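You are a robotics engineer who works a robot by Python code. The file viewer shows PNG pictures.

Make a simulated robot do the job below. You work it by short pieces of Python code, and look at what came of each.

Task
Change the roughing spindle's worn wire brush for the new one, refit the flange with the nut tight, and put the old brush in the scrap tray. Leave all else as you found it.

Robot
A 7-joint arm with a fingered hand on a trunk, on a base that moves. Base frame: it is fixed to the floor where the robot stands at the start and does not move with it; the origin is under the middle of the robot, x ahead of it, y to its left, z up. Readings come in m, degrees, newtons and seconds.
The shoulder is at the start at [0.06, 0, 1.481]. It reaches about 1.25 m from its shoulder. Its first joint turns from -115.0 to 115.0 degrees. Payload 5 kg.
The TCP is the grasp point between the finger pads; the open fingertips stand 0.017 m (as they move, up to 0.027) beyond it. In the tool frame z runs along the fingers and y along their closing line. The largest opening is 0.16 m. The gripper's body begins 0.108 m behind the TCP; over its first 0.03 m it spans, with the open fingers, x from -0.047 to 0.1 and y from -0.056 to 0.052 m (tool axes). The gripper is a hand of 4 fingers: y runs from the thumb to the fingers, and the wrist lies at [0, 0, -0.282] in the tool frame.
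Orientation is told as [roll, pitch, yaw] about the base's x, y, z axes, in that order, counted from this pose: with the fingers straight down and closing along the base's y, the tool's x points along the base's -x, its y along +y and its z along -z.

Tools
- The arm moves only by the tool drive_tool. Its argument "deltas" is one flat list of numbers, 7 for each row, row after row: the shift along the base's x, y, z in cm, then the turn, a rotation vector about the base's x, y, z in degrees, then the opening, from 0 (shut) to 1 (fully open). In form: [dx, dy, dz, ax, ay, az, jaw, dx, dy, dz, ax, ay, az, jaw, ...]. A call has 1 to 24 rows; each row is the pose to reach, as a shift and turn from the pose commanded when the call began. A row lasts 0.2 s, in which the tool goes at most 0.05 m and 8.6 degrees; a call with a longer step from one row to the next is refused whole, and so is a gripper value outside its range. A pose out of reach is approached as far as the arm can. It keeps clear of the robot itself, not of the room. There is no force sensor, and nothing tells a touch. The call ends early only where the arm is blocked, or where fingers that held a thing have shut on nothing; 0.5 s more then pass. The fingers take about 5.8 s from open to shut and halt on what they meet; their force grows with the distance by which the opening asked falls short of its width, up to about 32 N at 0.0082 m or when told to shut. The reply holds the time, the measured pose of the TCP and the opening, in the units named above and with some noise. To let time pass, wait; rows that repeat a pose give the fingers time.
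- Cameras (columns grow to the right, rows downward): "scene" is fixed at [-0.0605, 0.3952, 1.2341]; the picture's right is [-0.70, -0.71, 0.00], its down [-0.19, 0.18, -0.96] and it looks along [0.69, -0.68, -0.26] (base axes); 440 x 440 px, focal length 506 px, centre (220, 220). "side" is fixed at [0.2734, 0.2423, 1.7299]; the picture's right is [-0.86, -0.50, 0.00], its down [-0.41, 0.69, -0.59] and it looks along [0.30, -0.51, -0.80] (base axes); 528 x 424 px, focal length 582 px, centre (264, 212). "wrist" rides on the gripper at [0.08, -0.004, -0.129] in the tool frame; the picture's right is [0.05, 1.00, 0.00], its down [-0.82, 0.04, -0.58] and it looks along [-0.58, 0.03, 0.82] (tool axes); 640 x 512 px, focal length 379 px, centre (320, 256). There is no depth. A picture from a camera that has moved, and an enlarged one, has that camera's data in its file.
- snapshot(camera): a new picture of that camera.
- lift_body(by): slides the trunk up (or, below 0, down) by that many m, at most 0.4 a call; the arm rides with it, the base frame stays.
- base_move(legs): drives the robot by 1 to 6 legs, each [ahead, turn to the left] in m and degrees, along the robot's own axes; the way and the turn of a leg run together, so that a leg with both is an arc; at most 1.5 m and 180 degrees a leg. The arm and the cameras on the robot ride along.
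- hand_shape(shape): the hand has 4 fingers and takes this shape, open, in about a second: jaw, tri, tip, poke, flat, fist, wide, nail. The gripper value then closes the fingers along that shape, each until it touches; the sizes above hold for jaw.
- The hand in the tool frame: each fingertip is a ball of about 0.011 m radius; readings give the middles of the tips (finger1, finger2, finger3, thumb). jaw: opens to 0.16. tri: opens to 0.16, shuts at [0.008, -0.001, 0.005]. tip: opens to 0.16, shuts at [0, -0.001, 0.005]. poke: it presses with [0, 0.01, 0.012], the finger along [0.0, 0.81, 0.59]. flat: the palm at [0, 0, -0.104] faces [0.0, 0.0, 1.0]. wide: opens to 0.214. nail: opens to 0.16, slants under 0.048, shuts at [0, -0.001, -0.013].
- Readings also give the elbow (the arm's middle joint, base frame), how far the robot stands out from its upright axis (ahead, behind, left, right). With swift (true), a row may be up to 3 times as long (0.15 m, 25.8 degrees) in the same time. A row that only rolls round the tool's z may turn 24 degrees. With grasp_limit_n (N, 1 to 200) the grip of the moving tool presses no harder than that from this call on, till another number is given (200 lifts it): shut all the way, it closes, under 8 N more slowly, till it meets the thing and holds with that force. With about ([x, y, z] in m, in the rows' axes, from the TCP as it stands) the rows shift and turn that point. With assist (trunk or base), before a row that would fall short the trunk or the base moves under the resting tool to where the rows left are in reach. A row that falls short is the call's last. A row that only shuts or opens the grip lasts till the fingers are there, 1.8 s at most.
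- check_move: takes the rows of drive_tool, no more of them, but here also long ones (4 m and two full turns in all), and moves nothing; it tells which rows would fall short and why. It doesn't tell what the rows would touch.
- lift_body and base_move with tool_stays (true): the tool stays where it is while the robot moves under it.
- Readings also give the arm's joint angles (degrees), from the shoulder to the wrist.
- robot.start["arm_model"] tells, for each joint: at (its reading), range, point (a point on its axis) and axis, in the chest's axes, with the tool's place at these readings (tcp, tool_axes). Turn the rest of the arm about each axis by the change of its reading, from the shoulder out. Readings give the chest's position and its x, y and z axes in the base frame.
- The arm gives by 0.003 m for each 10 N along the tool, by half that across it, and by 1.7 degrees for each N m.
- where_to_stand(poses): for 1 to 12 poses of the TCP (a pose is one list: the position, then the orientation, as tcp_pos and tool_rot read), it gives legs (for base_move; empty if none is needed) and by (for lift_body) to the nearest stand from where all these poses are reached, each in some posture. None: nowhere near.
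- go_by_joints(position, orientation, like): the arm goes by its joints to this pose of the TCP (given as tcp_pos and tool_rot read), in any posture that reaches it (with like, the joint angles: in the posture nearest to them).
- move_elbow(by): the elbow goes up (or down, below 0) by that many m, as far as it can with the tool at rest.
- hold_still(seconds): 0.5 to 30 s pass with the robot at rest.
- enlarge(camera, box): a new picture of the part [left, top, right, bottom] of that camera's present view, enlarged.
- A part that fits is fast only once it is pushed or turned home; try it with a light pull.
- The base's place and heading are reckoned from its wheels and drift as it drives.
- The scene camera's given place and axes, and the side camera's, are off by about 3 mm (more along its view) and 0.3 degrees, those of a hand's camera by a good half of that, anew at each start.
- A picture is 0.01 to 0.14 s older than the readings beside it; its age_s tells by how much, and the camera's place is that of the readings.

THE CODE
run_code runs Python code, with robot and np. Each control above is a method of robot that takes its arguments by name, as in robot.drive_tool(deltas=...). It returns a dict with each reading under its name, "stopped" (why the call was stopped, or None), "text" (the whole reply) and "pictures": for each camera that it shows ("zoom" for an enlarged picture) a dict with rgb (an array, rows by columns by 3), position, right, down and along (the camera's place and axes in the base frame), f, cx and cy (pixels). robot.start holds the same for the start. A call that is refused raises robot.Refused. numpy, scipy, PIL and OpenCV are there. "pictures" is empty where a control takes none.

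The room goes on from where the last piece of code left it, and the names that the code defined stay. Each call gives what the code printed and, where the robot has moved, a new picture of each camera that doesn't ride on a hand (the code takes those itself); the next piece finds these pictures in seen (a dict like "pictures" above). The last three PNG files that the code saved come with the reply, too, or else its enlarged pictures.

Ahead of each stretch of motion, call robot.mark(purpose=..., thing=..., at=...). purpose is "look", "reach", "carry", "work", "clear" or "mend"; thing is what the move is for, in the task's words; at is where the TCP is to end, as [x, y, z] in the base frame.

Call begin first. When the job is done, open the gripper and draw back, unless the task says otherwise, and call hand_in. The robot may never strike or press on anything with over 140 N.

Request:
begin()

```text
The code runs in /workdir/runs/start0.
time: 0.0
tcp_pos: [0.1888, -0.7004, 1.141]
tool_rot: [0.1, -0.1, 0.1]
finger_gap: 0.1601
shape: jaw
fingertips: [[0.0299, 0.0902, 0.0068], [0.0003, 0.0897, 0.0076], [-0.0306, 0.0904, 0.0062], [-0.0003, -0.092, 0.0039]]
joint angles: [60.6, 53.3, -27.3, 94.7, 34.5, 40.6, 164.7]
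elbow: [0.2528, -0.3748, 1.7477]
trunk travel left (down, up): [-0.836, 0.154]
robot x, y, heading: [0.0016, -0.0013, 0.1]
stands out: [0.332, 0.31, 0.35, 0.809]
chest position: [-0.0014, -0.0019, 1.4816]
chest axes: [[1.0, 0.0, 0.0], [0.0, 1.0, 0.0002], [0.0, -0.0002, 1.0]]
at 0 s; pictures: scene, side
```

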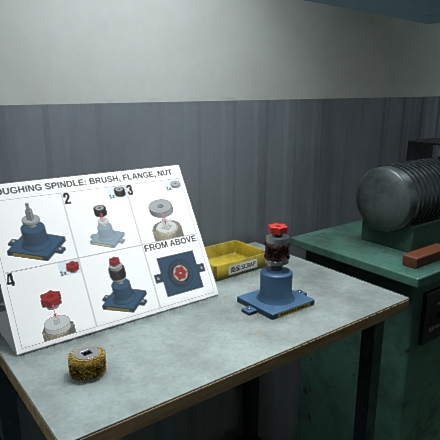

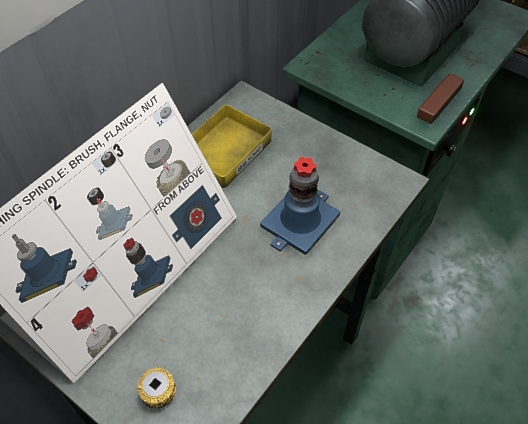

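```python
from PIL import Image
import cv2
def sv(p,n):
    Image.fromarray(np.asarray(p['rgb']).astype('uint8')).save(n)
def zoom(cam,box,n=None):
    r=robot.enlarge(camera=cam,box=box); p=r['pictures']['zoom']
    if n: sv(p,n)
    return p
print(robot.start.keys())
print(robot.start['arm_model'])
a=zoom('scene',[0,150,220,370],'a.png')
b=zoom('side',[0,80,250,390],'b.png')
c=zoom('scene',[225,215,325,325],'c.png')
print({k:(v if k!='rgb' else v.shape) for k,v in c.items()})
```

```text
dict_keys(['stopped', 'text', 'time', 'tcp_pos', 'tool_rot', 'finger_gap', 'shape', 'fingertips', 'joint angles', 'elbow', 'trunk travel left (down, up)', 'robot x, y, heading', 'stands out', 'chest position', 'chest axes', 'pictures', 'arm_model'])
{'at': [60.57, 53.34, -27.28, 94.7, 34.52, 40.58, 164.74], 'range': [[-112.0, 112.0], [-18.0, 155.0], [-147.0, 147.0], [2.0, 147.0], [-164.0, 164.0], [-115.0, 115.0], [-172.0, 172.0]], 'point': [[0.06, 0.0003, -0.0999], [0.06, 0.0003, 0.0001], [0.119, -0.1043, 0.0895], [0.2508, -0.3781, 0.2674], [0.2421, -0.5032, 0.1786], [0.1888, -0.6999, -0.0593], [0.1889, -0.7, -0.1293]], 'axis': [[0.0, -0.0002, -1.0], [0.8709, 0.4914, -0.0001], [0.3942, -0.6985, 0.5972], [0.9085, 0.1983, -0.3677], [-0.1703, -0.628, -0.7594], [0.9648, -0.2631, 0.0012], [0.0012, -0.0005, -1.0]], 'slides': [False, False, False, False, False, False, False], 'tcp': [0.1891, -0.7001, -0.341], 'tool_axes': [[-1.0, -0.0001, -0.0012], [-0.0001, 1.0, -0.0005], [0.0012, -0.0005, -1.0]]}
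{'position': array([-0.0605,  0.3952,  1.2341]), 'right': array([-0.7005, -0.7137,  0.    ]), 'down': array([-0.1882,  0.1847, -0.9646]), 'along': array([ 0.6884, -0.6757, -0.2636]), 'f': 2022.8, 'cx': 0.0, 'cy': 20.0, 'age_s': 0.126, 'rgb': (440, 440, 3)}
at 0 s; pictures: a.png, b.png, c.png
```

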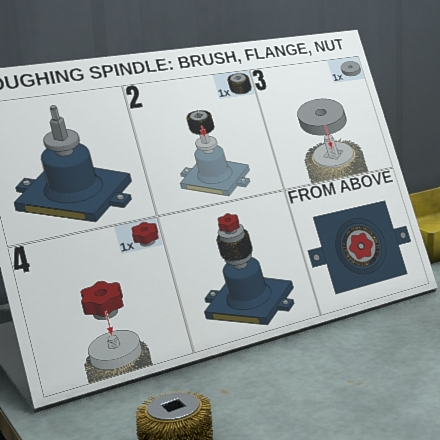

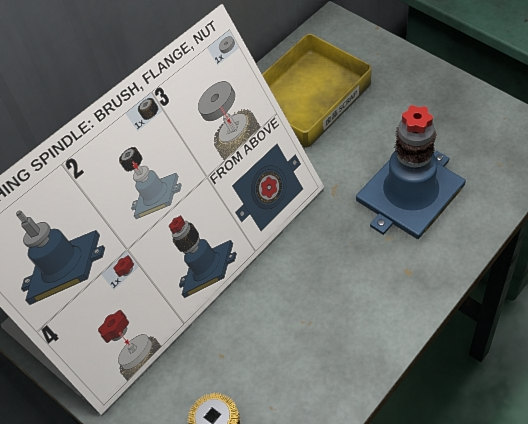

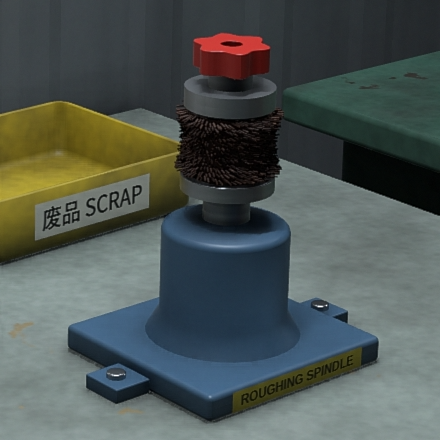

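```python
def big(p,s=2):
    return cv2.resize(np.asarray(p['rgb']).astype('uint8'),None,fx=s,fy=s,interpolation=cv2.INTER_CUBIC)
def mosaic(ps,n,s=1.5):
    ims=[big(p,s) for p in ps]; h=max(i.shape[0] for i in ims)
    ims=[np.pad(i,((0,h-i.shape[0]),(0,0),(0,0))) for i in ims]
    Image.fromarray(np.hstack(ims)).save(n)
mosaic([zoom('scene',[0,190,75,265]),zoom('scene',[65,180,140,255]),zoom('scene',[125,172,200,247])],'a.png',1.3)
mosaic([zoom('scene',[15,270,90,345]),zoom('scene',[82,245,157,320]),zoom('scene',[140,232,215,307])],'b.png',1.3)
mosaic([zoom('side',[0,225,88,296]),zoom('side',[120,130,208,201]),zoom('side',[50,295,138,366])],'c.png',1.2)
```

```text
at 0 s; pictures: a.png, b.png, c.png
```

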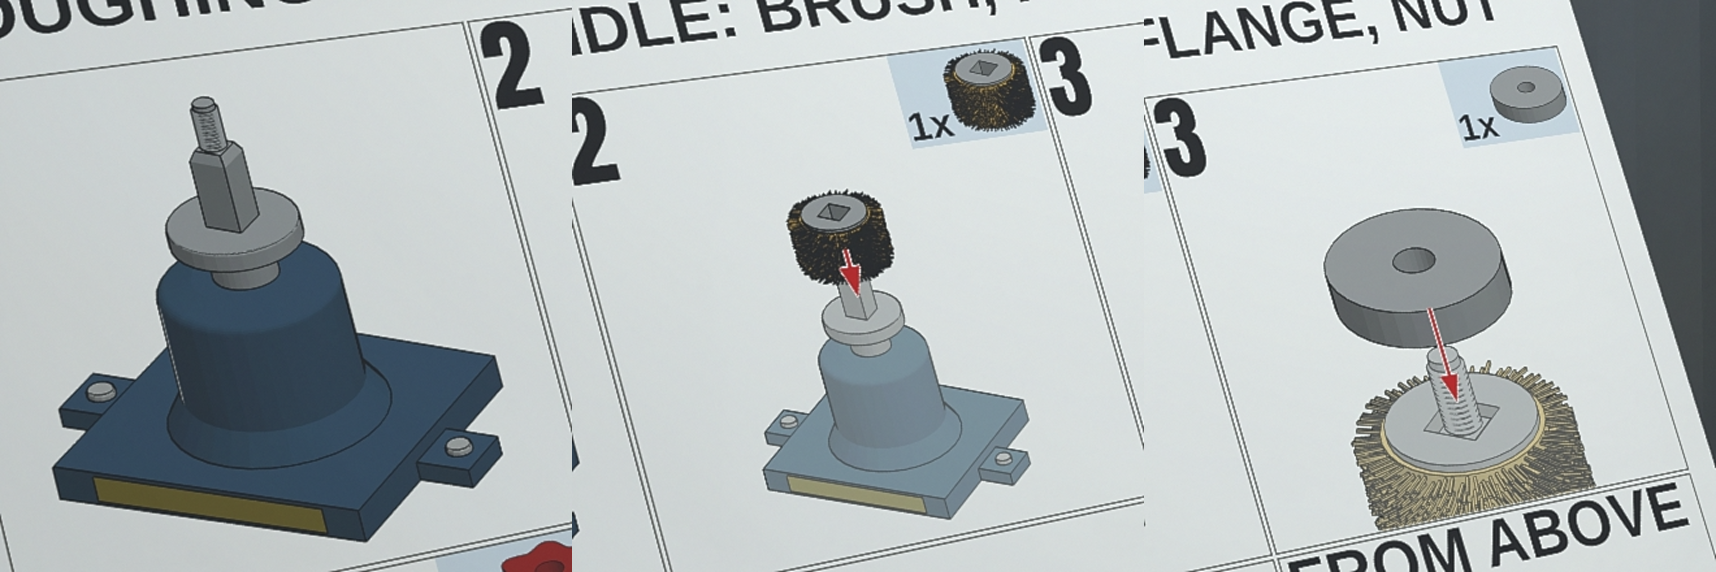

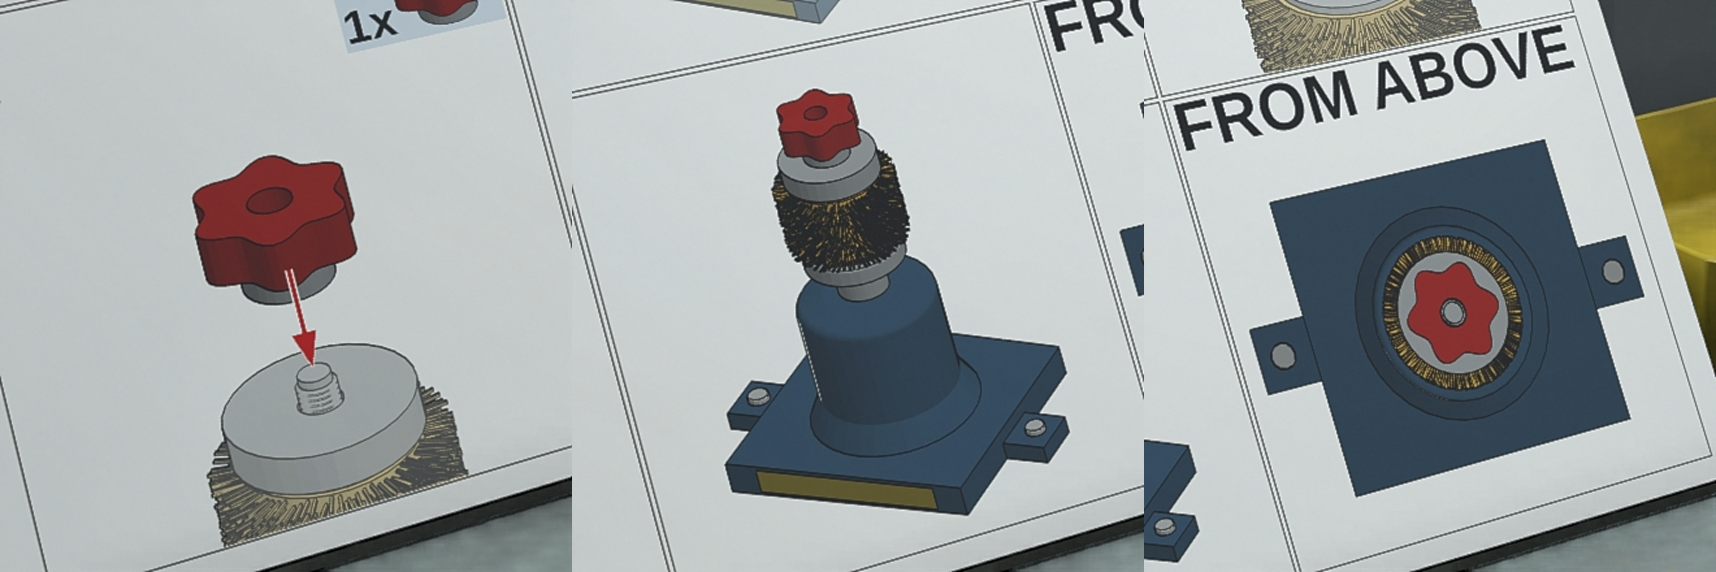

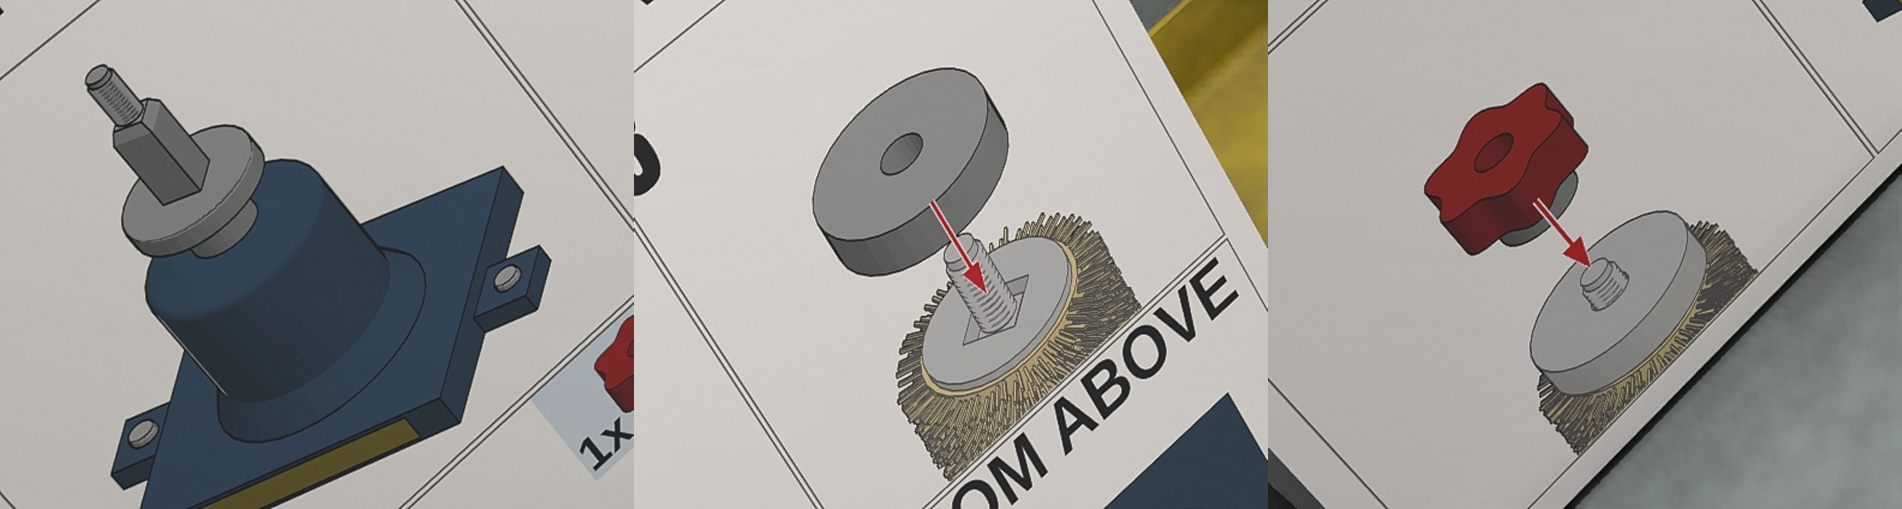

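```python
S1=zoom('scene',[241,215,315,289]); D1=zoom('side',[260,148,348,219])
S2=zoom('scene',[50,328,124,402]); D2=zoom('side',[112,352,200,423])
mosaic([S1,D1],'a.png',2); mosaic([S2,D2],'b.png',2)
for p in (S1,D1,S2,D2): print({k:(v if k!='rgb' else v.shape) for k,v in p.items()})
W0=robot.snapshot(camera='wrist')['pictures']['wrist']; sv(W0,'c.png'); print({k:(v if k!='rgb' else v.shape) for k,v in W0.items()})
```

```text
{'position': array([-0.0605,  0.3952,  1.2341]), 'right': array([-0.7005, -0.7137,  0.    ]), 'down': array([-0.1882,  0.1847, -0.9646]), 'along': array([ 0.6884, -0.6757, -0.2636]), 'f': 3006.8, 'cx': -124.9, 'cy': 29.7, 'age_s': 0.126, 'rgb': (440, 440, 3)}
{'position': array([0.2734, 0.2423, 1.7299]), 'right': array([-0.8633, -0.5047,  0.    ]), 'down': array([-0.4057,  0.6939, -0.5949]), 'along': array([ 0.3002, -0.5136, -0.8038]), 'f': 3478.4, 'cx': 25.1, 'cy': 382.2, 'age_s': 0.124, 'rgb': (424, 528, 3)}
{'position': array([-0.0605,  0.3952,  1.2341]), 'right': array([-0.7005, -0.7137,  0.    ]), 'down': array([-0.1882,  0.1847, -0.9646]), 'along': array([ 0.6884, -0.6757, -0.2636]), 'f': 3006.8, 'cx': 1010.8, 'cy': -642.2, 'age_s': 0.126, 'rgb': (440, 440, 3)}
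{'position': array([0.2734, 0.2423, 1.7299]), 'right': array([-0.8633, -0.5047,  0.    ]), 'down': array([-0.4057,  0.6939, -0.5949]), 'along': array([ 0.3002, -0.5136, -0.8038]), 'f': 3478.4, 'cx': 909.0, 'cy': -836.1, 'age_s': 0.124, 'rgb': (424, 528, 3)}
{'position': array([ 0.1091, -0.7048,  1.2682]), 'right': array([-5.140e-02,  9.987e-01,  5.000e-04]), 'down': array([0.8145, 0.0416, 0.5786]), 'along': array([ 0.5778,  0.0302, -0.8156]), 'f': 379.3, 'cx': 320.0, 'cy': 256.0, 'age_s': 0.113, 'rgb': (512, 640, 3)}
at 0 s; pictures: a.png, b.png, c.png
```

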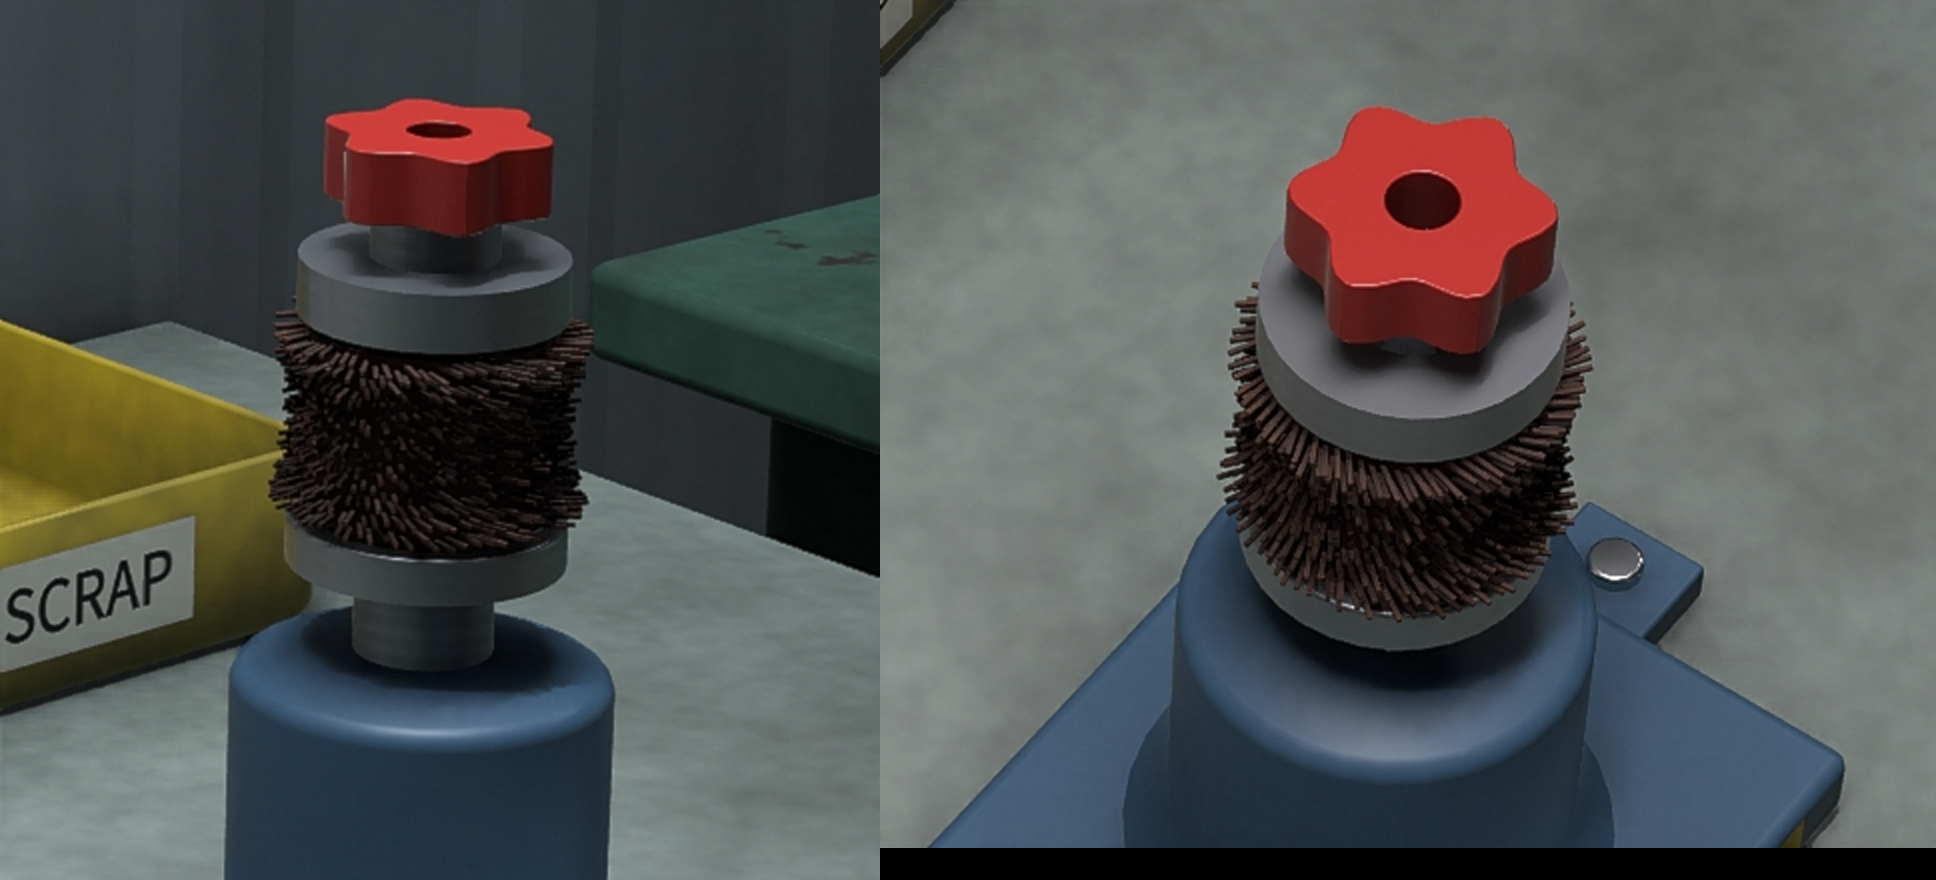

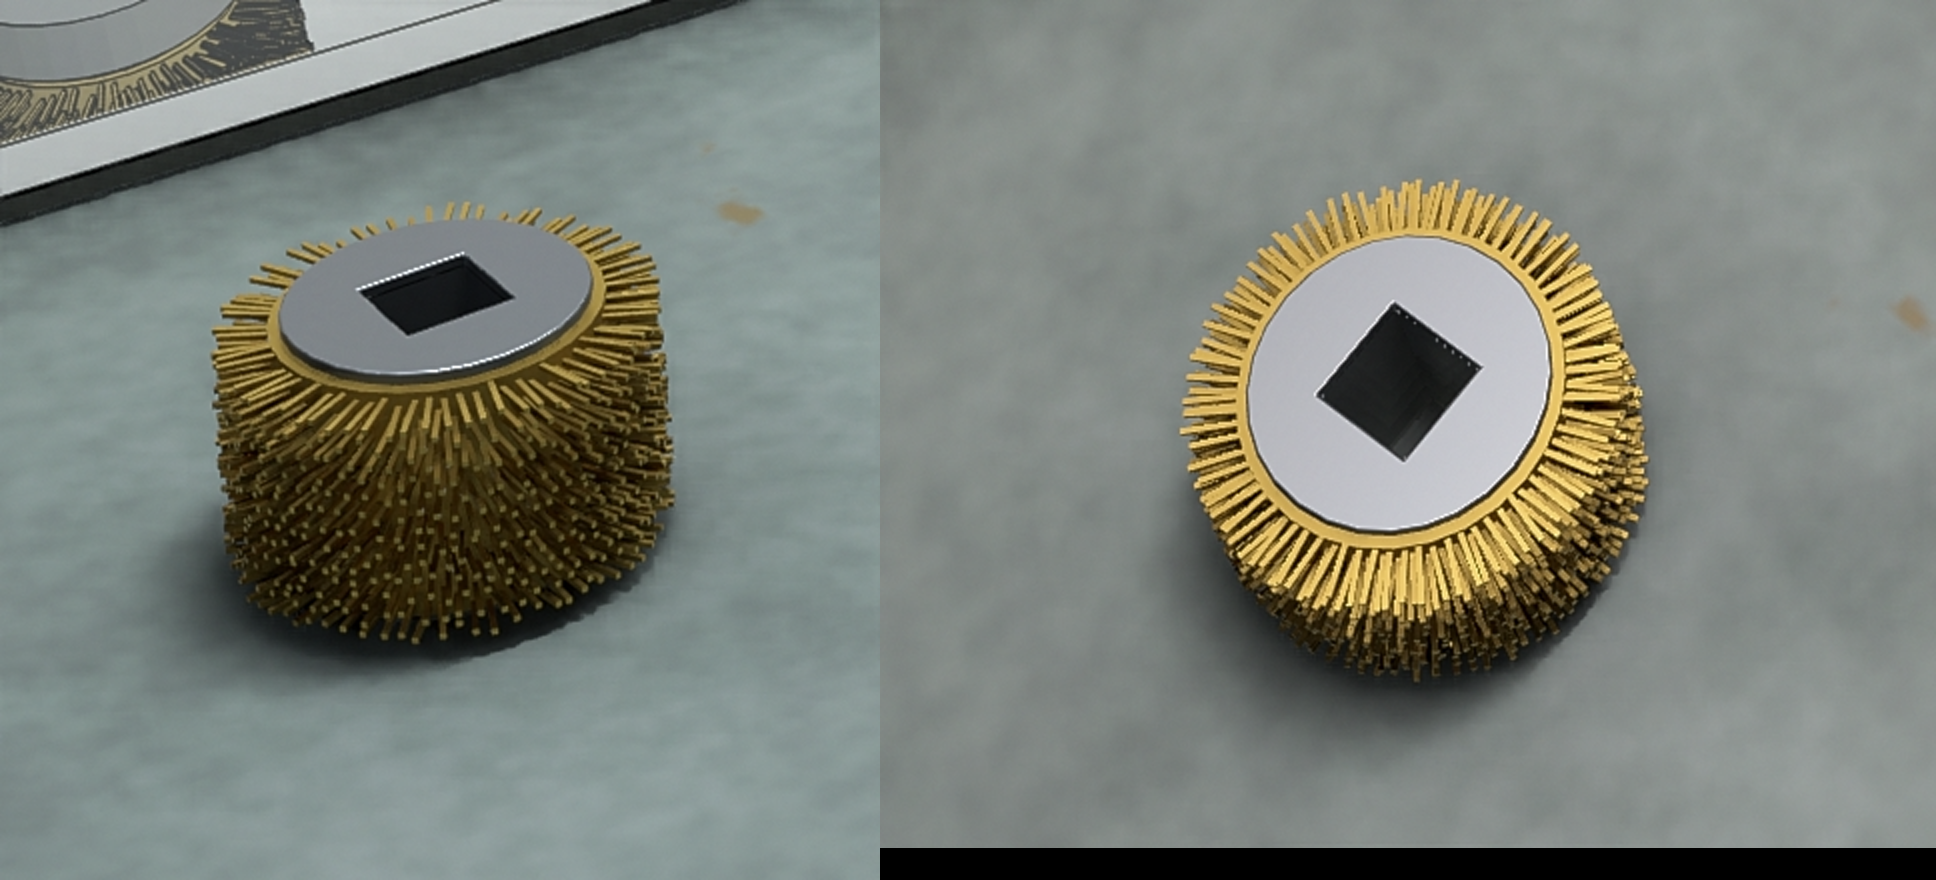

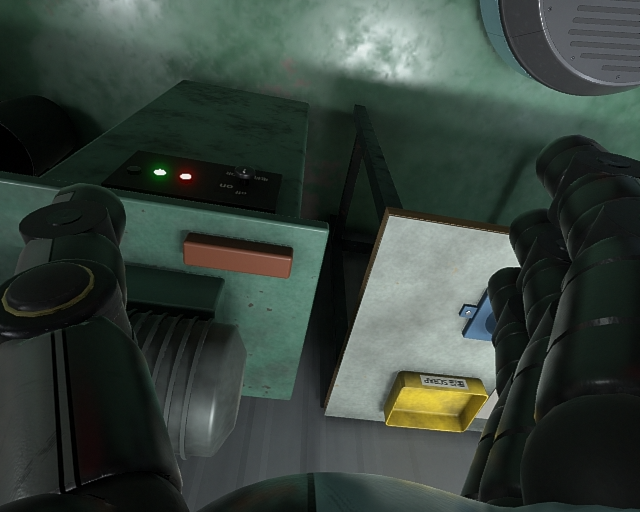

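```python
def ray(p,u,v):
    d=np.array(p['along'])+np.array(p['right'])*(u-p['cx'])/p['f']+np.array(p['down'])*(v-p['cy'])/p['f']
    return np.array(p['position']),d/np.linalg.norm(d)
def tri(*obs):
    A=np.zeros((3,3));b=np.zeros(3);R=[]
    for p,u,v in obs:
        o,d=ray(p,u,v);M=np.eye(3)-np.outer(d,d);A+=M;b+=M@o;R.append((o,M))
    x=np.linalg.solve(A,b)
    return x,[float(np.linalg.norm(M@(x-o))) for o,M in R]
def onz(p,u,v,z):
    o,d=ray(p,u,v);return o+d*(z-o[2])/d[2]
def proj(p,X):
    X=np.asarray(X)-np.array(p['position']);z=X@np.array(p['along'])
    return np.stack([p['cx']+p['f']*(X@np.array(p['right']))/z,p['cy']+p['f']*(X@np.array(p['down']))/z],-1)
np.set_printoptions(precision=4,suppress=True)
def m(s,d,S=S1,D=D1): return tri((S,s[0]/2,s[1]/2),(D,(d[0]-880)/2,d[1]/2))
print('nut top',m((439,130),(1423,200)))
cs=[]
for s,d in [((357,290),(1315,395)),((467,253),(1394,301)),((516,297),(1482,368)),((408,336),(1404,462))]:
    r=m(s,d,S2,D2);cs.append(r[0]);print(r)
cs=np.array(cs);print(cs.mean(0))
for i in range(4):
    e=cs[(i+1)%4]-cs[i];print(np.linalg.norm(e),np.degrees(np.arctan2(e[1],e[0])))
sc=robot.start['pictures']['scene'];sd=robot.start['pictures']['side']
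print('table corner',tri((sc,409,297),(sd,428,178)), tri((sc,409,297),(sd,428,178),(W0,388,208)))
S3=zoom('scene',[230,250,320,340]);D3=zoom('side',[250,180,350,260]);mosaic([S3,D3],'a.png',2)
S4=zoom('scene',[190,215,280,305]);D4=zoom('side',[170,95,290,192]);mosaic([S4,D4],'b.png',2)
```

```text
nut top (array([ 0.5542, -0.376 ,  0.9551]), [0.0032289783817060556, 0.0032289783817060582])
(array([0.5983, 0.0531, 0.8255]), [0.001985559231880221, 0.0019855592318801757])
(array([0.5971, 0.0374, 0.8252]), [0.002045276688988677, 0.0020452766889886504])
(array([0.5813, 0.0392, 0.8259]), [0.002207614035501641, 0.002207614035501471])
(array([0.5826, 0.0545, 0.8258]), [0.0020413036455225963, 0.002041303645522738])
[0.5898 0.0461 0.8256]
0.01569895153163189 -94.34835069904703
0.015883062793103826 173.52005922716933
0.015357863478148538 85.28857857221598
0.015765678746873988 -5.263359761503916
table corner (array([ 0.3749, -0.6118,  0.7838]), [0.002851024770796363, 0.0028510247707961636]) (array([ 0.3675, -0.5975,  0.7914]), [0.0043159891350282266, 0.008225345892497828, 0.008226368519715081])
at 0 s; pictures: a.png, b.png
```

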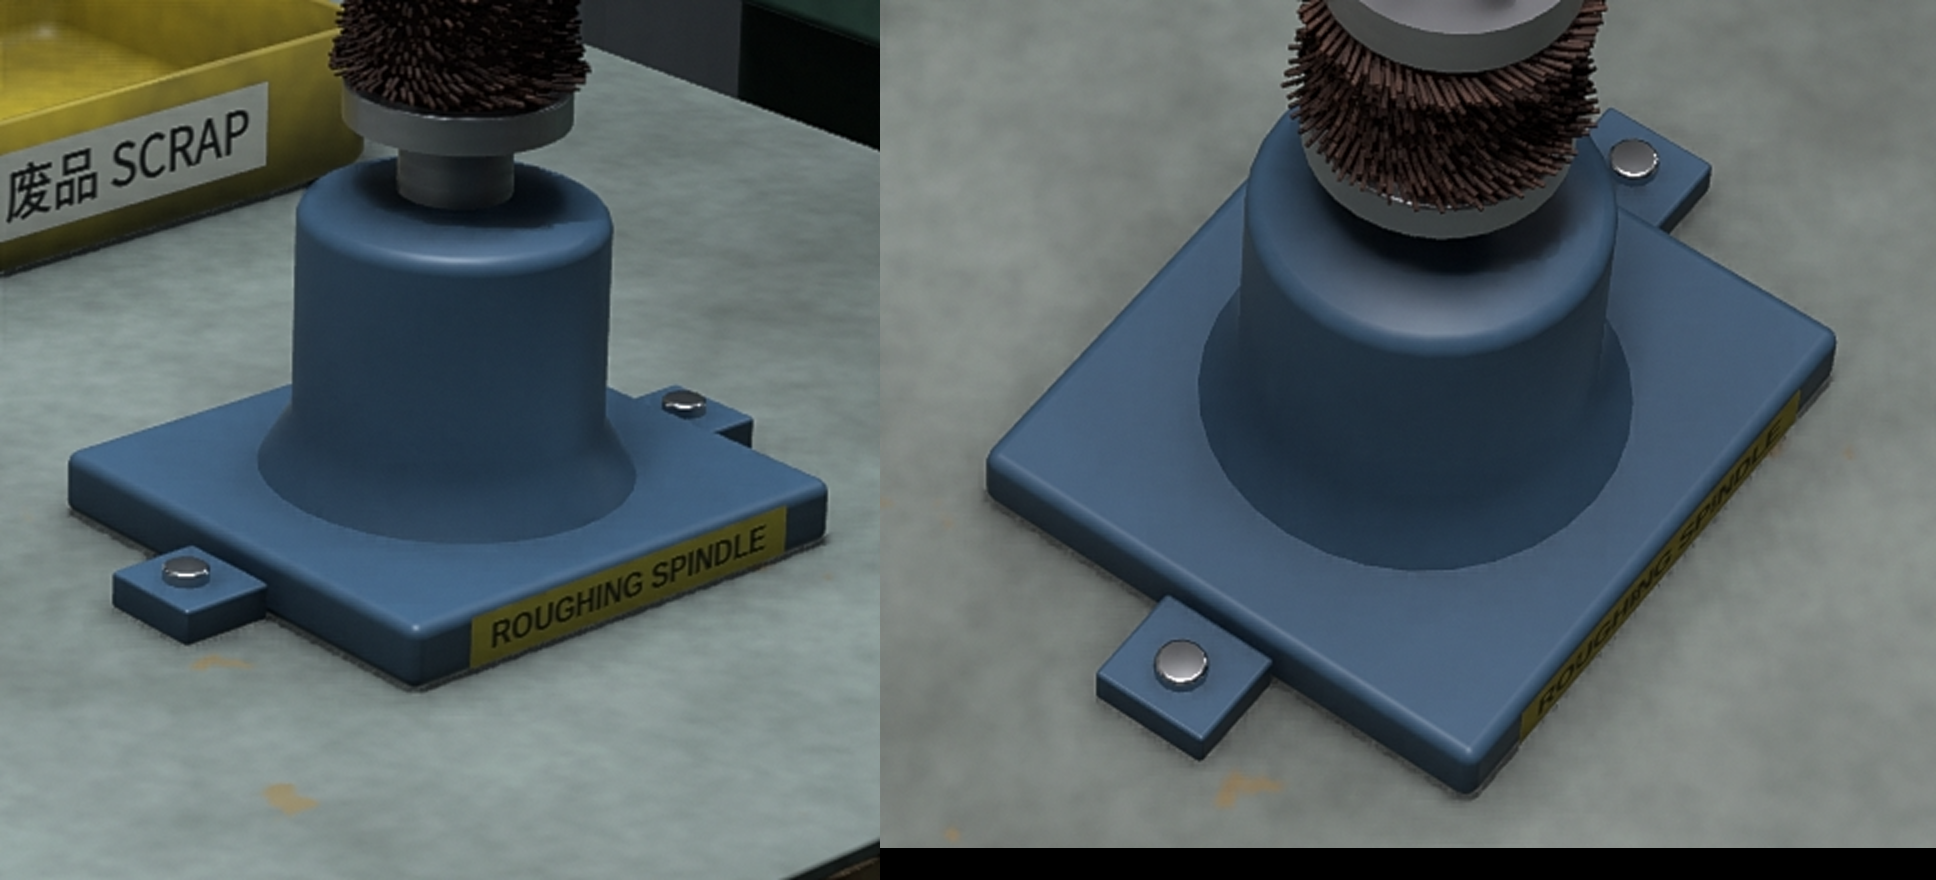

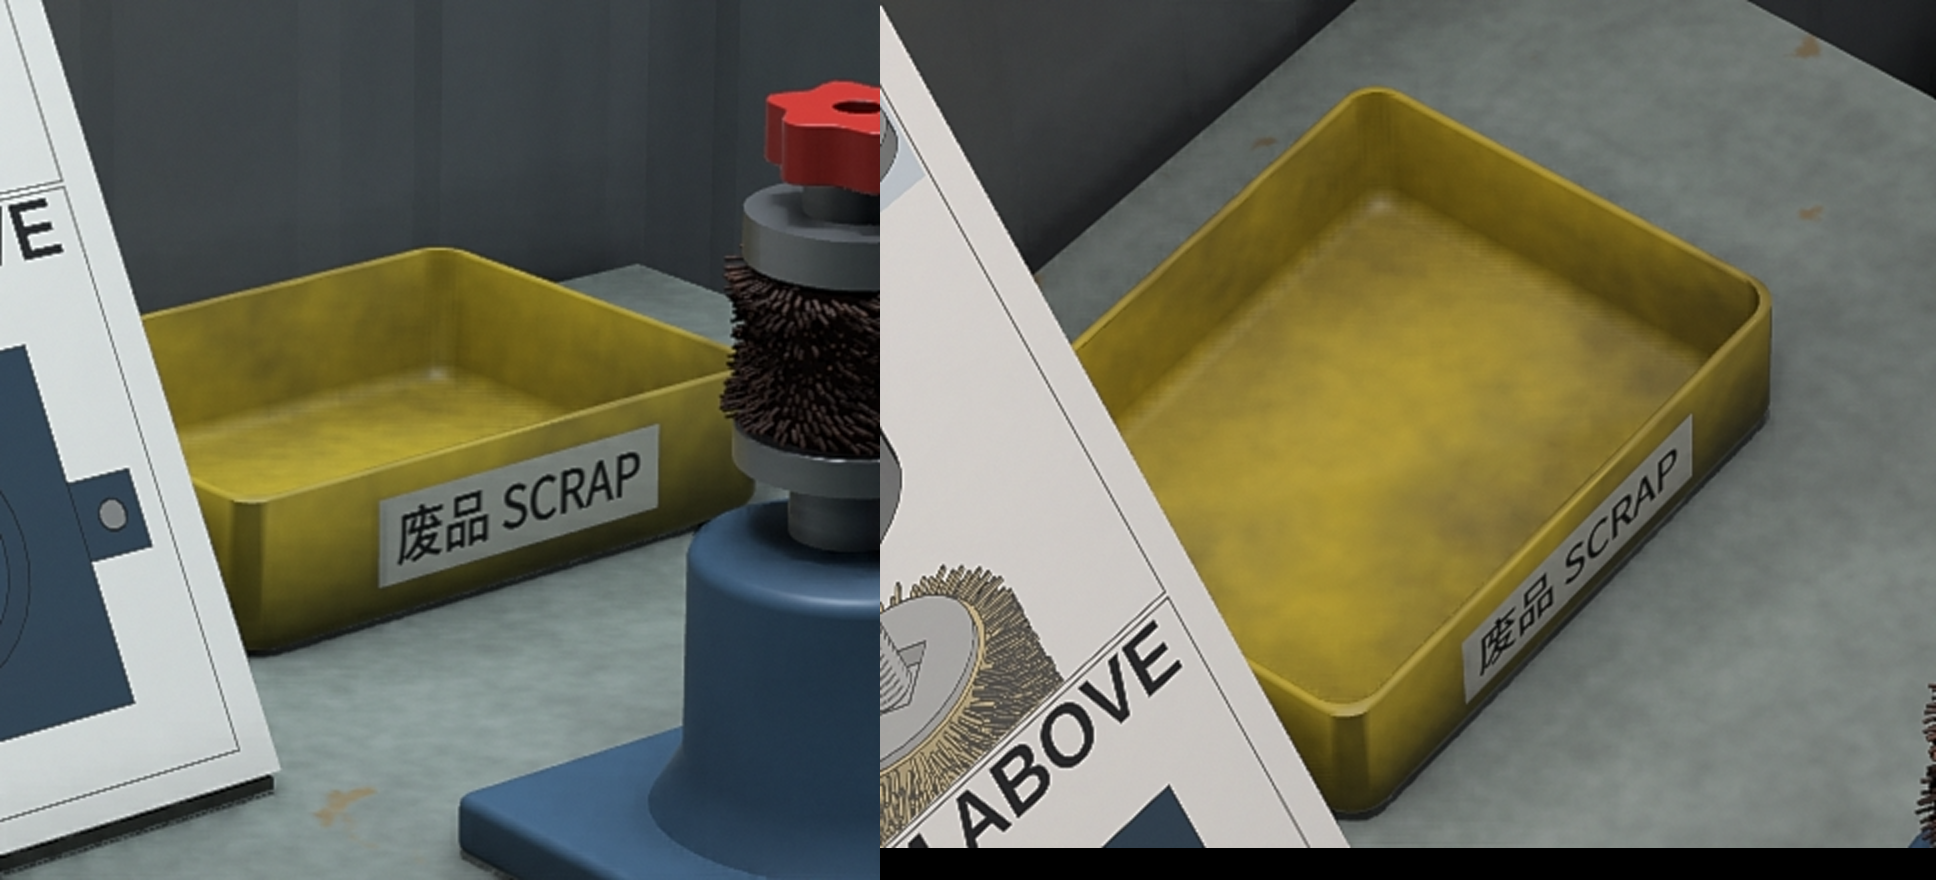

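```python
PAIRS=[]
def mm(name,s,d,S,D):
    r=m(s,d,S,D);print(name,r[0],round(r[1][0],4));PAIRS.append((name,(S,s[0]/2,s[1]/2),(D,(d[0]-880)/2,d[1]/2)));return r[0]
mm('nut',(439,130),(1423,200),S1,D1)
for i,(s,d) in enumerate([((357,290),(1315,395)),((467,253),(1394,301)),((516,297),(1482,368)),((408,336),(1404,462))]): mm('sq%d'%i,s,d,S2,D2)
b1=mm('bolt1',(186,568),(1181,661),S3,D3);b2=mm('bolt2',(684,400),(1634,158),S3,D3)
print((b1+b2)/2,np.linalg.norm(b1-b2),np.degrees(np.arctan2(*(b1-b2)[1::-1])))
mm('stain',(740,212),(1912,315),S2,D2)
mm('lugbottom',(188,644),(1201,762),S3,D3)
mm('label a',(379,503),(1463,642),S4,D4);mm('label b',(659,424),(1692,414),S4,D4);mm('label c',(658,507),(1692,476),S4,D4)
mm('tray near',(250,502),(1346,714),S4,D4);mm('tray far',(440,249),(1376,89),S4,D4)
print('tray right',onz(D4,(1765-880)/2,295/2,0.83))
print('card',tri((sc,218,294),(sd,236,220)),tri((sc,178,165),(sd,163,83)),tri((sc,17,354),(sd,73,381)))
# sizes from the scene camera at the axis
C=np.array([0.5542,-0.376])
def zat(p,u,v,C,r=0):
    o,d=ray(p,u,v);h=np.linalg.norm(d[:2]);L=(C-o[:2])@d[:2]/h-r;return o[2]+d[2]*L/h
dist=(np.array([*C,0.93])-S1['position'])@S1['along'];k=dist/S1['f']/2
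print('mm/px',k*1000,'flange d',276*k,'brush d',315*k,'nut d',229*k,'neck',131*k,'hole',67*k,'collar',284*k)
for n,u,v,r in [('nut top',439,130,0),('nut top front',467,164,.0195),('nut bot front',467,235,.0195),('neck bot',435,271,.011),('flange top',435,295,.023),('flange bot',433,354,.023),('collar top',425,560,.024),('collar bot',425,605,.024)]:
    print(n,zat(S1,u/2,v/2,C,r))
for u,v in [(1372,107),(1500,120),(1558,213),(1484,295),(1345,284),(1288,190)]:
    P=onz(D1,(u-880)/2,v/2,0.9551)-onz(D1,(1423-880)/2,100,0.9551);print(np.linalg.norm(P),np.degrees(np.arctan2(P[1],P[0])))
P=onz(D1,(1420-880)/2,279/2,0.9551)-onz(D1,(1423-880)/2,100,0.9551);print(np.linalg.norm(P),np.degrees(np.arctan2(P[1],P[0])))
```

```text
nut [ 0.5542 -0.376   0.9551] 0.0032
sq0 [0.5983 0.0531 0.8255] 0.002
sq1 [0.5971 0.0374 0.8252] 0.002
sq2 [0.5813 0.0392 0.8259] 0.0022
sq3 [0.5826 0.0545 0.8258] 0.002
bolt1 [ 0.5633 -0.3031  0.7959] 0.0031
bolt2 [ 0.5457 -0.4491  0.7947] 0.0035
[ 0.5545 -0.3761  0.7953] 0.14705986555899403 83.1251154827594
stain [0.5328 0.0217 0.8536] 0.0131
lugbottom [ 0.5521 -0.2914  0.7866] 0.0029
label a [ 0.7229 -0.4072  0.815 ] 0.0033
label b [ 0.7135 -0.4982  0.8148] 0.0033
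label c [ 0.7135 -0.4983  0.7925] 0.0032
tray near [ 0.7304 -0.3701  0.8227] 0.0024
tray far [ 0.8381 -0.549   0.8218] 0.004
tray right [ 0.7092 -0.5323  0.83  ]
card (array([ 0.662 , -0.3099,  0.7932]), [0.0014807131684675112, 0.001480713168467713]) (array([ 0.8191, -0.3391,  1.0523]), [0.0033920871476142253, 0.003392087147614169]) (array([0.7214, 0.1035, 0.7921]), [0.0023109114833264133, 0.0023109114833263903])
mm/px 0.17035055208194758 flange d 0.04701675237461753 brush d 0.05366042390581349 nut d 0.039010276426766 neck 0.022315922322735136 hole 0.011413486989490488 collar 0.048379556791273114
nut top 0.9540959764656081
nut top front 0.9539213065131429
nut bot front 0.9416069191054912
neck bot 0.9325045762853517
flange top 0.9320334286281131
flange bot 0.9217006085491982
collar top 0.8855332192799451
collar bot 0.8774807556271161
0.019566678853664917 -39.274397676915605
0.019873207487282708 -97.26183722019125
0.01992596549627969 -156.99089646665138
0.020056555803535884 144.20410552810978
0.020232110843777212 83.67228476698683
0.019936479877673528 24.688760266705238
0.015314985589401656 116.25925009685515
at 0 s; pictures: none, as the robot has not moved
```

```python
r=robot.snapshot(camera='wrist');print(r['text']);print(r.keys())
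r=robot.check_move(deltas=[36.5,32.4,-12,0,0,83,0.4, 36.5,32.4,-18.8,0,0,83,0.4]);print(r['text'])
r=robot.check_move(deltas=[36.5,32.4,-12,0,0,23,0.4, 36.5,32.4,-18.8,0,0,23,0.4]);print(r['text'])
rows=[36.5,32.4,-12,0,0,83,0.4, 36.5,32.4,-18.8,0,0,83,0.4]
for a in range(113,420,30): rows+=[36.5,32.4,-18.8,0,0,(a+180)%360-180,0.4]
r=robot.check_move(deltas=rows);print(r['text'])
print(robot.where_to_stand(poses=[[0.554,-0.376,0.95,0,0,83],[0.59,0.046,0.81,0,0,120],[0.78,-0.46,0.82,0,0,90],[0.55,-0.2,0.8,0,0,120]])['text'])
```

```text
taken
dict_keys(['stopped', 'text', 'taken', 'pictures'])
every row is in reach
fingertips at the last pose, as now bent (base frame): [[0.461, -0.395, 0.945], [0.465, -0.365, 0.945], [0.468, -0.336, 0.945], [0.645, -0.388, 0.948]]
every row is in reach
fingertips at the last pose, as now bent (base frame): [[0.491, -0.305, 0.945], [0.519, -0.294, 0.945], [0.547, -0.282, 0.945], [0.59, -0.461, 0.948]]
would fall short: row 6, 7, 8, 9, 10, 11 (row 6: joint 7 at its end (1 is at the shoulder); short by 0.0 m and 156.0 degrees; another posture of the arm reaches the last pose; with assist the robot looks for a place from which the rows are in reach)
fingertips at the last pose, as now bent (base frame): [[0.464, -0.346, 0.945], [0.482, -0.322, 0.945], [0.5, -0.298, 0.945], [0.628, -0.432, 0.948]]
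legs: [[0.0, -45.0], [0.1061, 0.0], [0.0, 45.0]]
by: -0.2
at 0 s; pictures: scene, side
```

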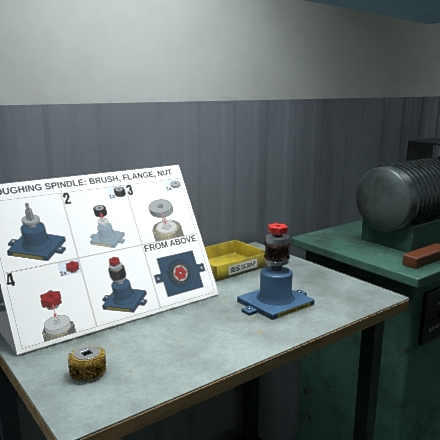

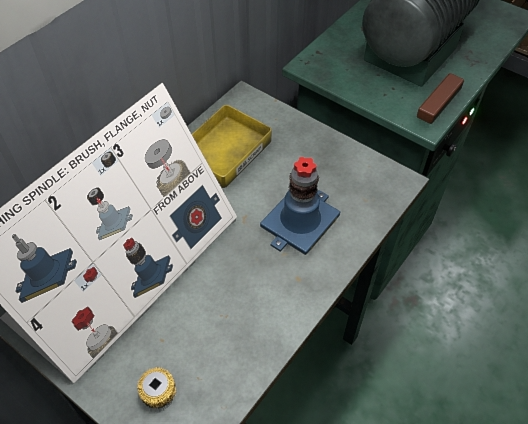

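```python
P0=np.array([0.1888,-0.7004,1.141])
def chk(ps):
    rows=[]
    for p in ps: rows+=[*((np.array(p[:3])-P0)*100),0,0,p[3],0.4]
    print(robot.check_move(deltas=[float(x) for x in rows])['text'].split('\n')[0])
chk([[.554,-.376,1.02,23],[.554,-.376,.953,23]]+[[.554,-.376,.953,a] for a in (83,143,203,263,323,333,343,353,363,373,383)])
chk([[.554,-.376,1.02,23],[.554,-.376,.953,23]]+[[.554,-.376,.953,a] for a in (13,3,-7,-17,-27)])
chk([[.554,-.376,1.02,83],[.77,-.455,.95,83],[.77,-.455,.81,83]])
chk([[.554,-.376,1.02,83],[.59,.046,.95,120],[.59,.046,.80,120]])
print(robot.start['text'])
```

```text
every row is in reach
would fall short: row 5, 6, 7 (row 5: joint 7 at its end (1 is at the shoulder); short by 0.003 m and 4.0 degrees; another posture of the arm reaches the last pose; with assist the robot looks for a place from which the rows are in reach)
every row is in reach
every row is in reach
time: 0.0
tcp_pos: [0.1888, -0.7004, 1.141]
tool_rot: [0.1, -0.1, 0.1]
finger_gap: 0.1601
shape: jaw
fingertips: [[0.0299, 0.0902, 0.0068], [0.0003, 0.0897, 0.0076], [-0.0306, 0.0904, 0.0062], [-0.0003, -0.092, 0.0039]]
joint angles: [60.6, 53.3, -27.3, 94.7, 34.5, 40.6, 164.7]
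elbow: [0.2528, -0.3748, 1.7477]
trunk travel left (down, up): [-0.836, 0.154]
robot x, y, heading: [0.0016, -0.0013, 0.1]
stands out: [0.332, 0.31, 0.35, 0.809]
chest position: [-0.0014, -0.0019, 1.4816]
chest axes: [[1.0, 0.0, 0.0], [0.0, 1.0, 0.0002], [0.0, -0.0002, 1.0]]
at 0 s; pictures: scene, side
```

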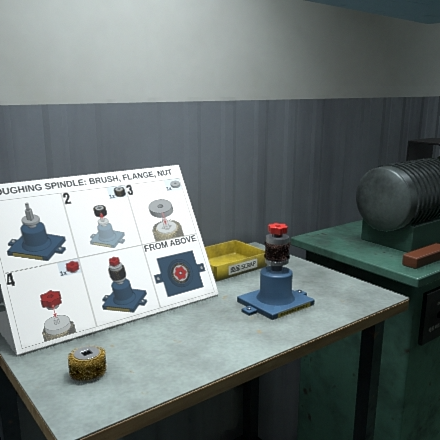

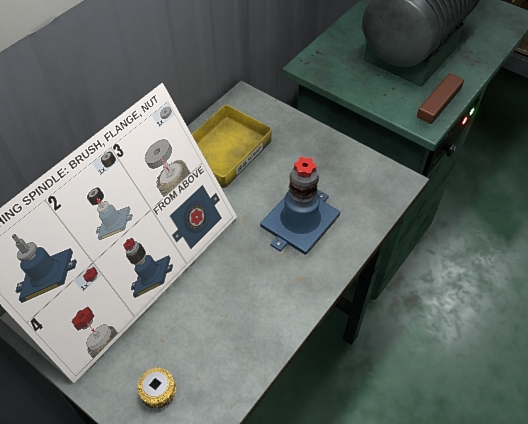

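```python
from scipy.spatial.transform import Rotation as Rot
cmd=dict(p=P0.copy(),yaw=0.0,jaw=1.0)
LOG=[]
R0=np.diag([-1.,1,-1])
def Rtool(r): return Rot.from_euler('xyz',r['tool_rot'],degrees=True).as_matrix()@R0
def tips(r): return np.array(r['tcp_pos'])+np.array(r['fingertips'])@Rtool(r).T
def show(r):
    print('t',r['time'],'stopped',r['stopped'],'tcp',r['tcp_pos'],'rot',r['tool_rot'],'gap',r['finger_gap'],'| cmd',cmd['p'],round(cmd['yaw'],1),round(cmd['jaw']*.16,4))
    print('  tips',r['fingertips'],'J',r['joint angles'])
def send(way,quiet=False,**kw):
    """way: list of (x,y,z,yaw,jaw), absolute"""
    global last
    rows=[]
    for w in way: rows+=[*((np.array(w[:3])-cmd['p'])*100),0,0,w[3]-cmd['yaw'],w[4]]
    r=robot.drive_tool(deltas=[float(x) for x in rows],**kw)
    w=way[-1];cmd.update(p=np.array(w[:3],float),yaw=float(w[3]),jaw=float(w[4]))
    last=r;LOG.append((dict(cmd),{k:v for k,v in r.items() if k!='pictures'}))
    if not quiet or r['stopped']: show(r)
    if r['stopped']: print(r['text'])
    return r
def cur(): return np.array([*cmd['p'],cmd['yaw'],cmd['jaw']])
def ease(n):
    t=np.arange(1,n+1)/n; return 0.35*t+0.65*(t*t*(3-2*t))
def line(to,n,frm=None,lin=False):
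    a=cur() if frm is None else np.array(frm,float);b=np.array(to,float)
    return [a+(b-a)*s for s in (np.arange(1,n+1)/n if lin else ease(n))]
def bez(ctrl,n,frm=None):
    from math import comb
    P=[cur() if frm is None else np.array(frm,float)]+[np.array(c,float) for c in ctrl];k=len(P)-1
    return [sum(comb(k,i)*s**i*(1-s)**(k-i)*P[i] for i in range(k+1)) for s in ease(n)]
def steps(way):
    a=np.array([cur()]+list(way));d=np.diff(a,axis=0);return np.linalg.norm(d[:,:3],axis=1).max(),np.abs(d[:,3]).max()
AX=np.array([0.5543,-0.376])
way=bez([[.40,-.515,1.13,45,.62],[*AX,1.09,83,.40],[*AX,0.995,83,.38]],22)
print(steps(way))
robot.mark(purpose='reach',thing='nut',at=[*AX.tolist(),0.955])
r=send(way);print(r['pictures'].keys())
W1=robot.snapshot(camera='wrist')['pictures']['wrist'];sv(W1,'c.png')
mosaic([zoom('scene',[228,170,328,270]),zoom('side',[245,95,365,191])],'a.png',2)
```

```text
(np.float64(0.038123587200137386), np.float64(6.3796802771378225))
t 4.9 stopped None tcp [0.5549, -0.3764, 0.993] rot [0.3, -0.1, 83.0] gap 0.0619 | cmd [ 0.5543 -0.376   0.995 ] 83.0 0.0608
  tips [[0.0294, 0.0415, 0.0057], [0.0008, 0.0426, 0.0067], [-0.0306, 0.0419, 0.0061], [0.0, -0.0435, 0.0035]] J [30.9, 59.0, -7.9, 104.6, 21.7, 18.1, 131.1]
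dict_keys([])
at 5 s; pictures: scene, side, c.png, a.png
```

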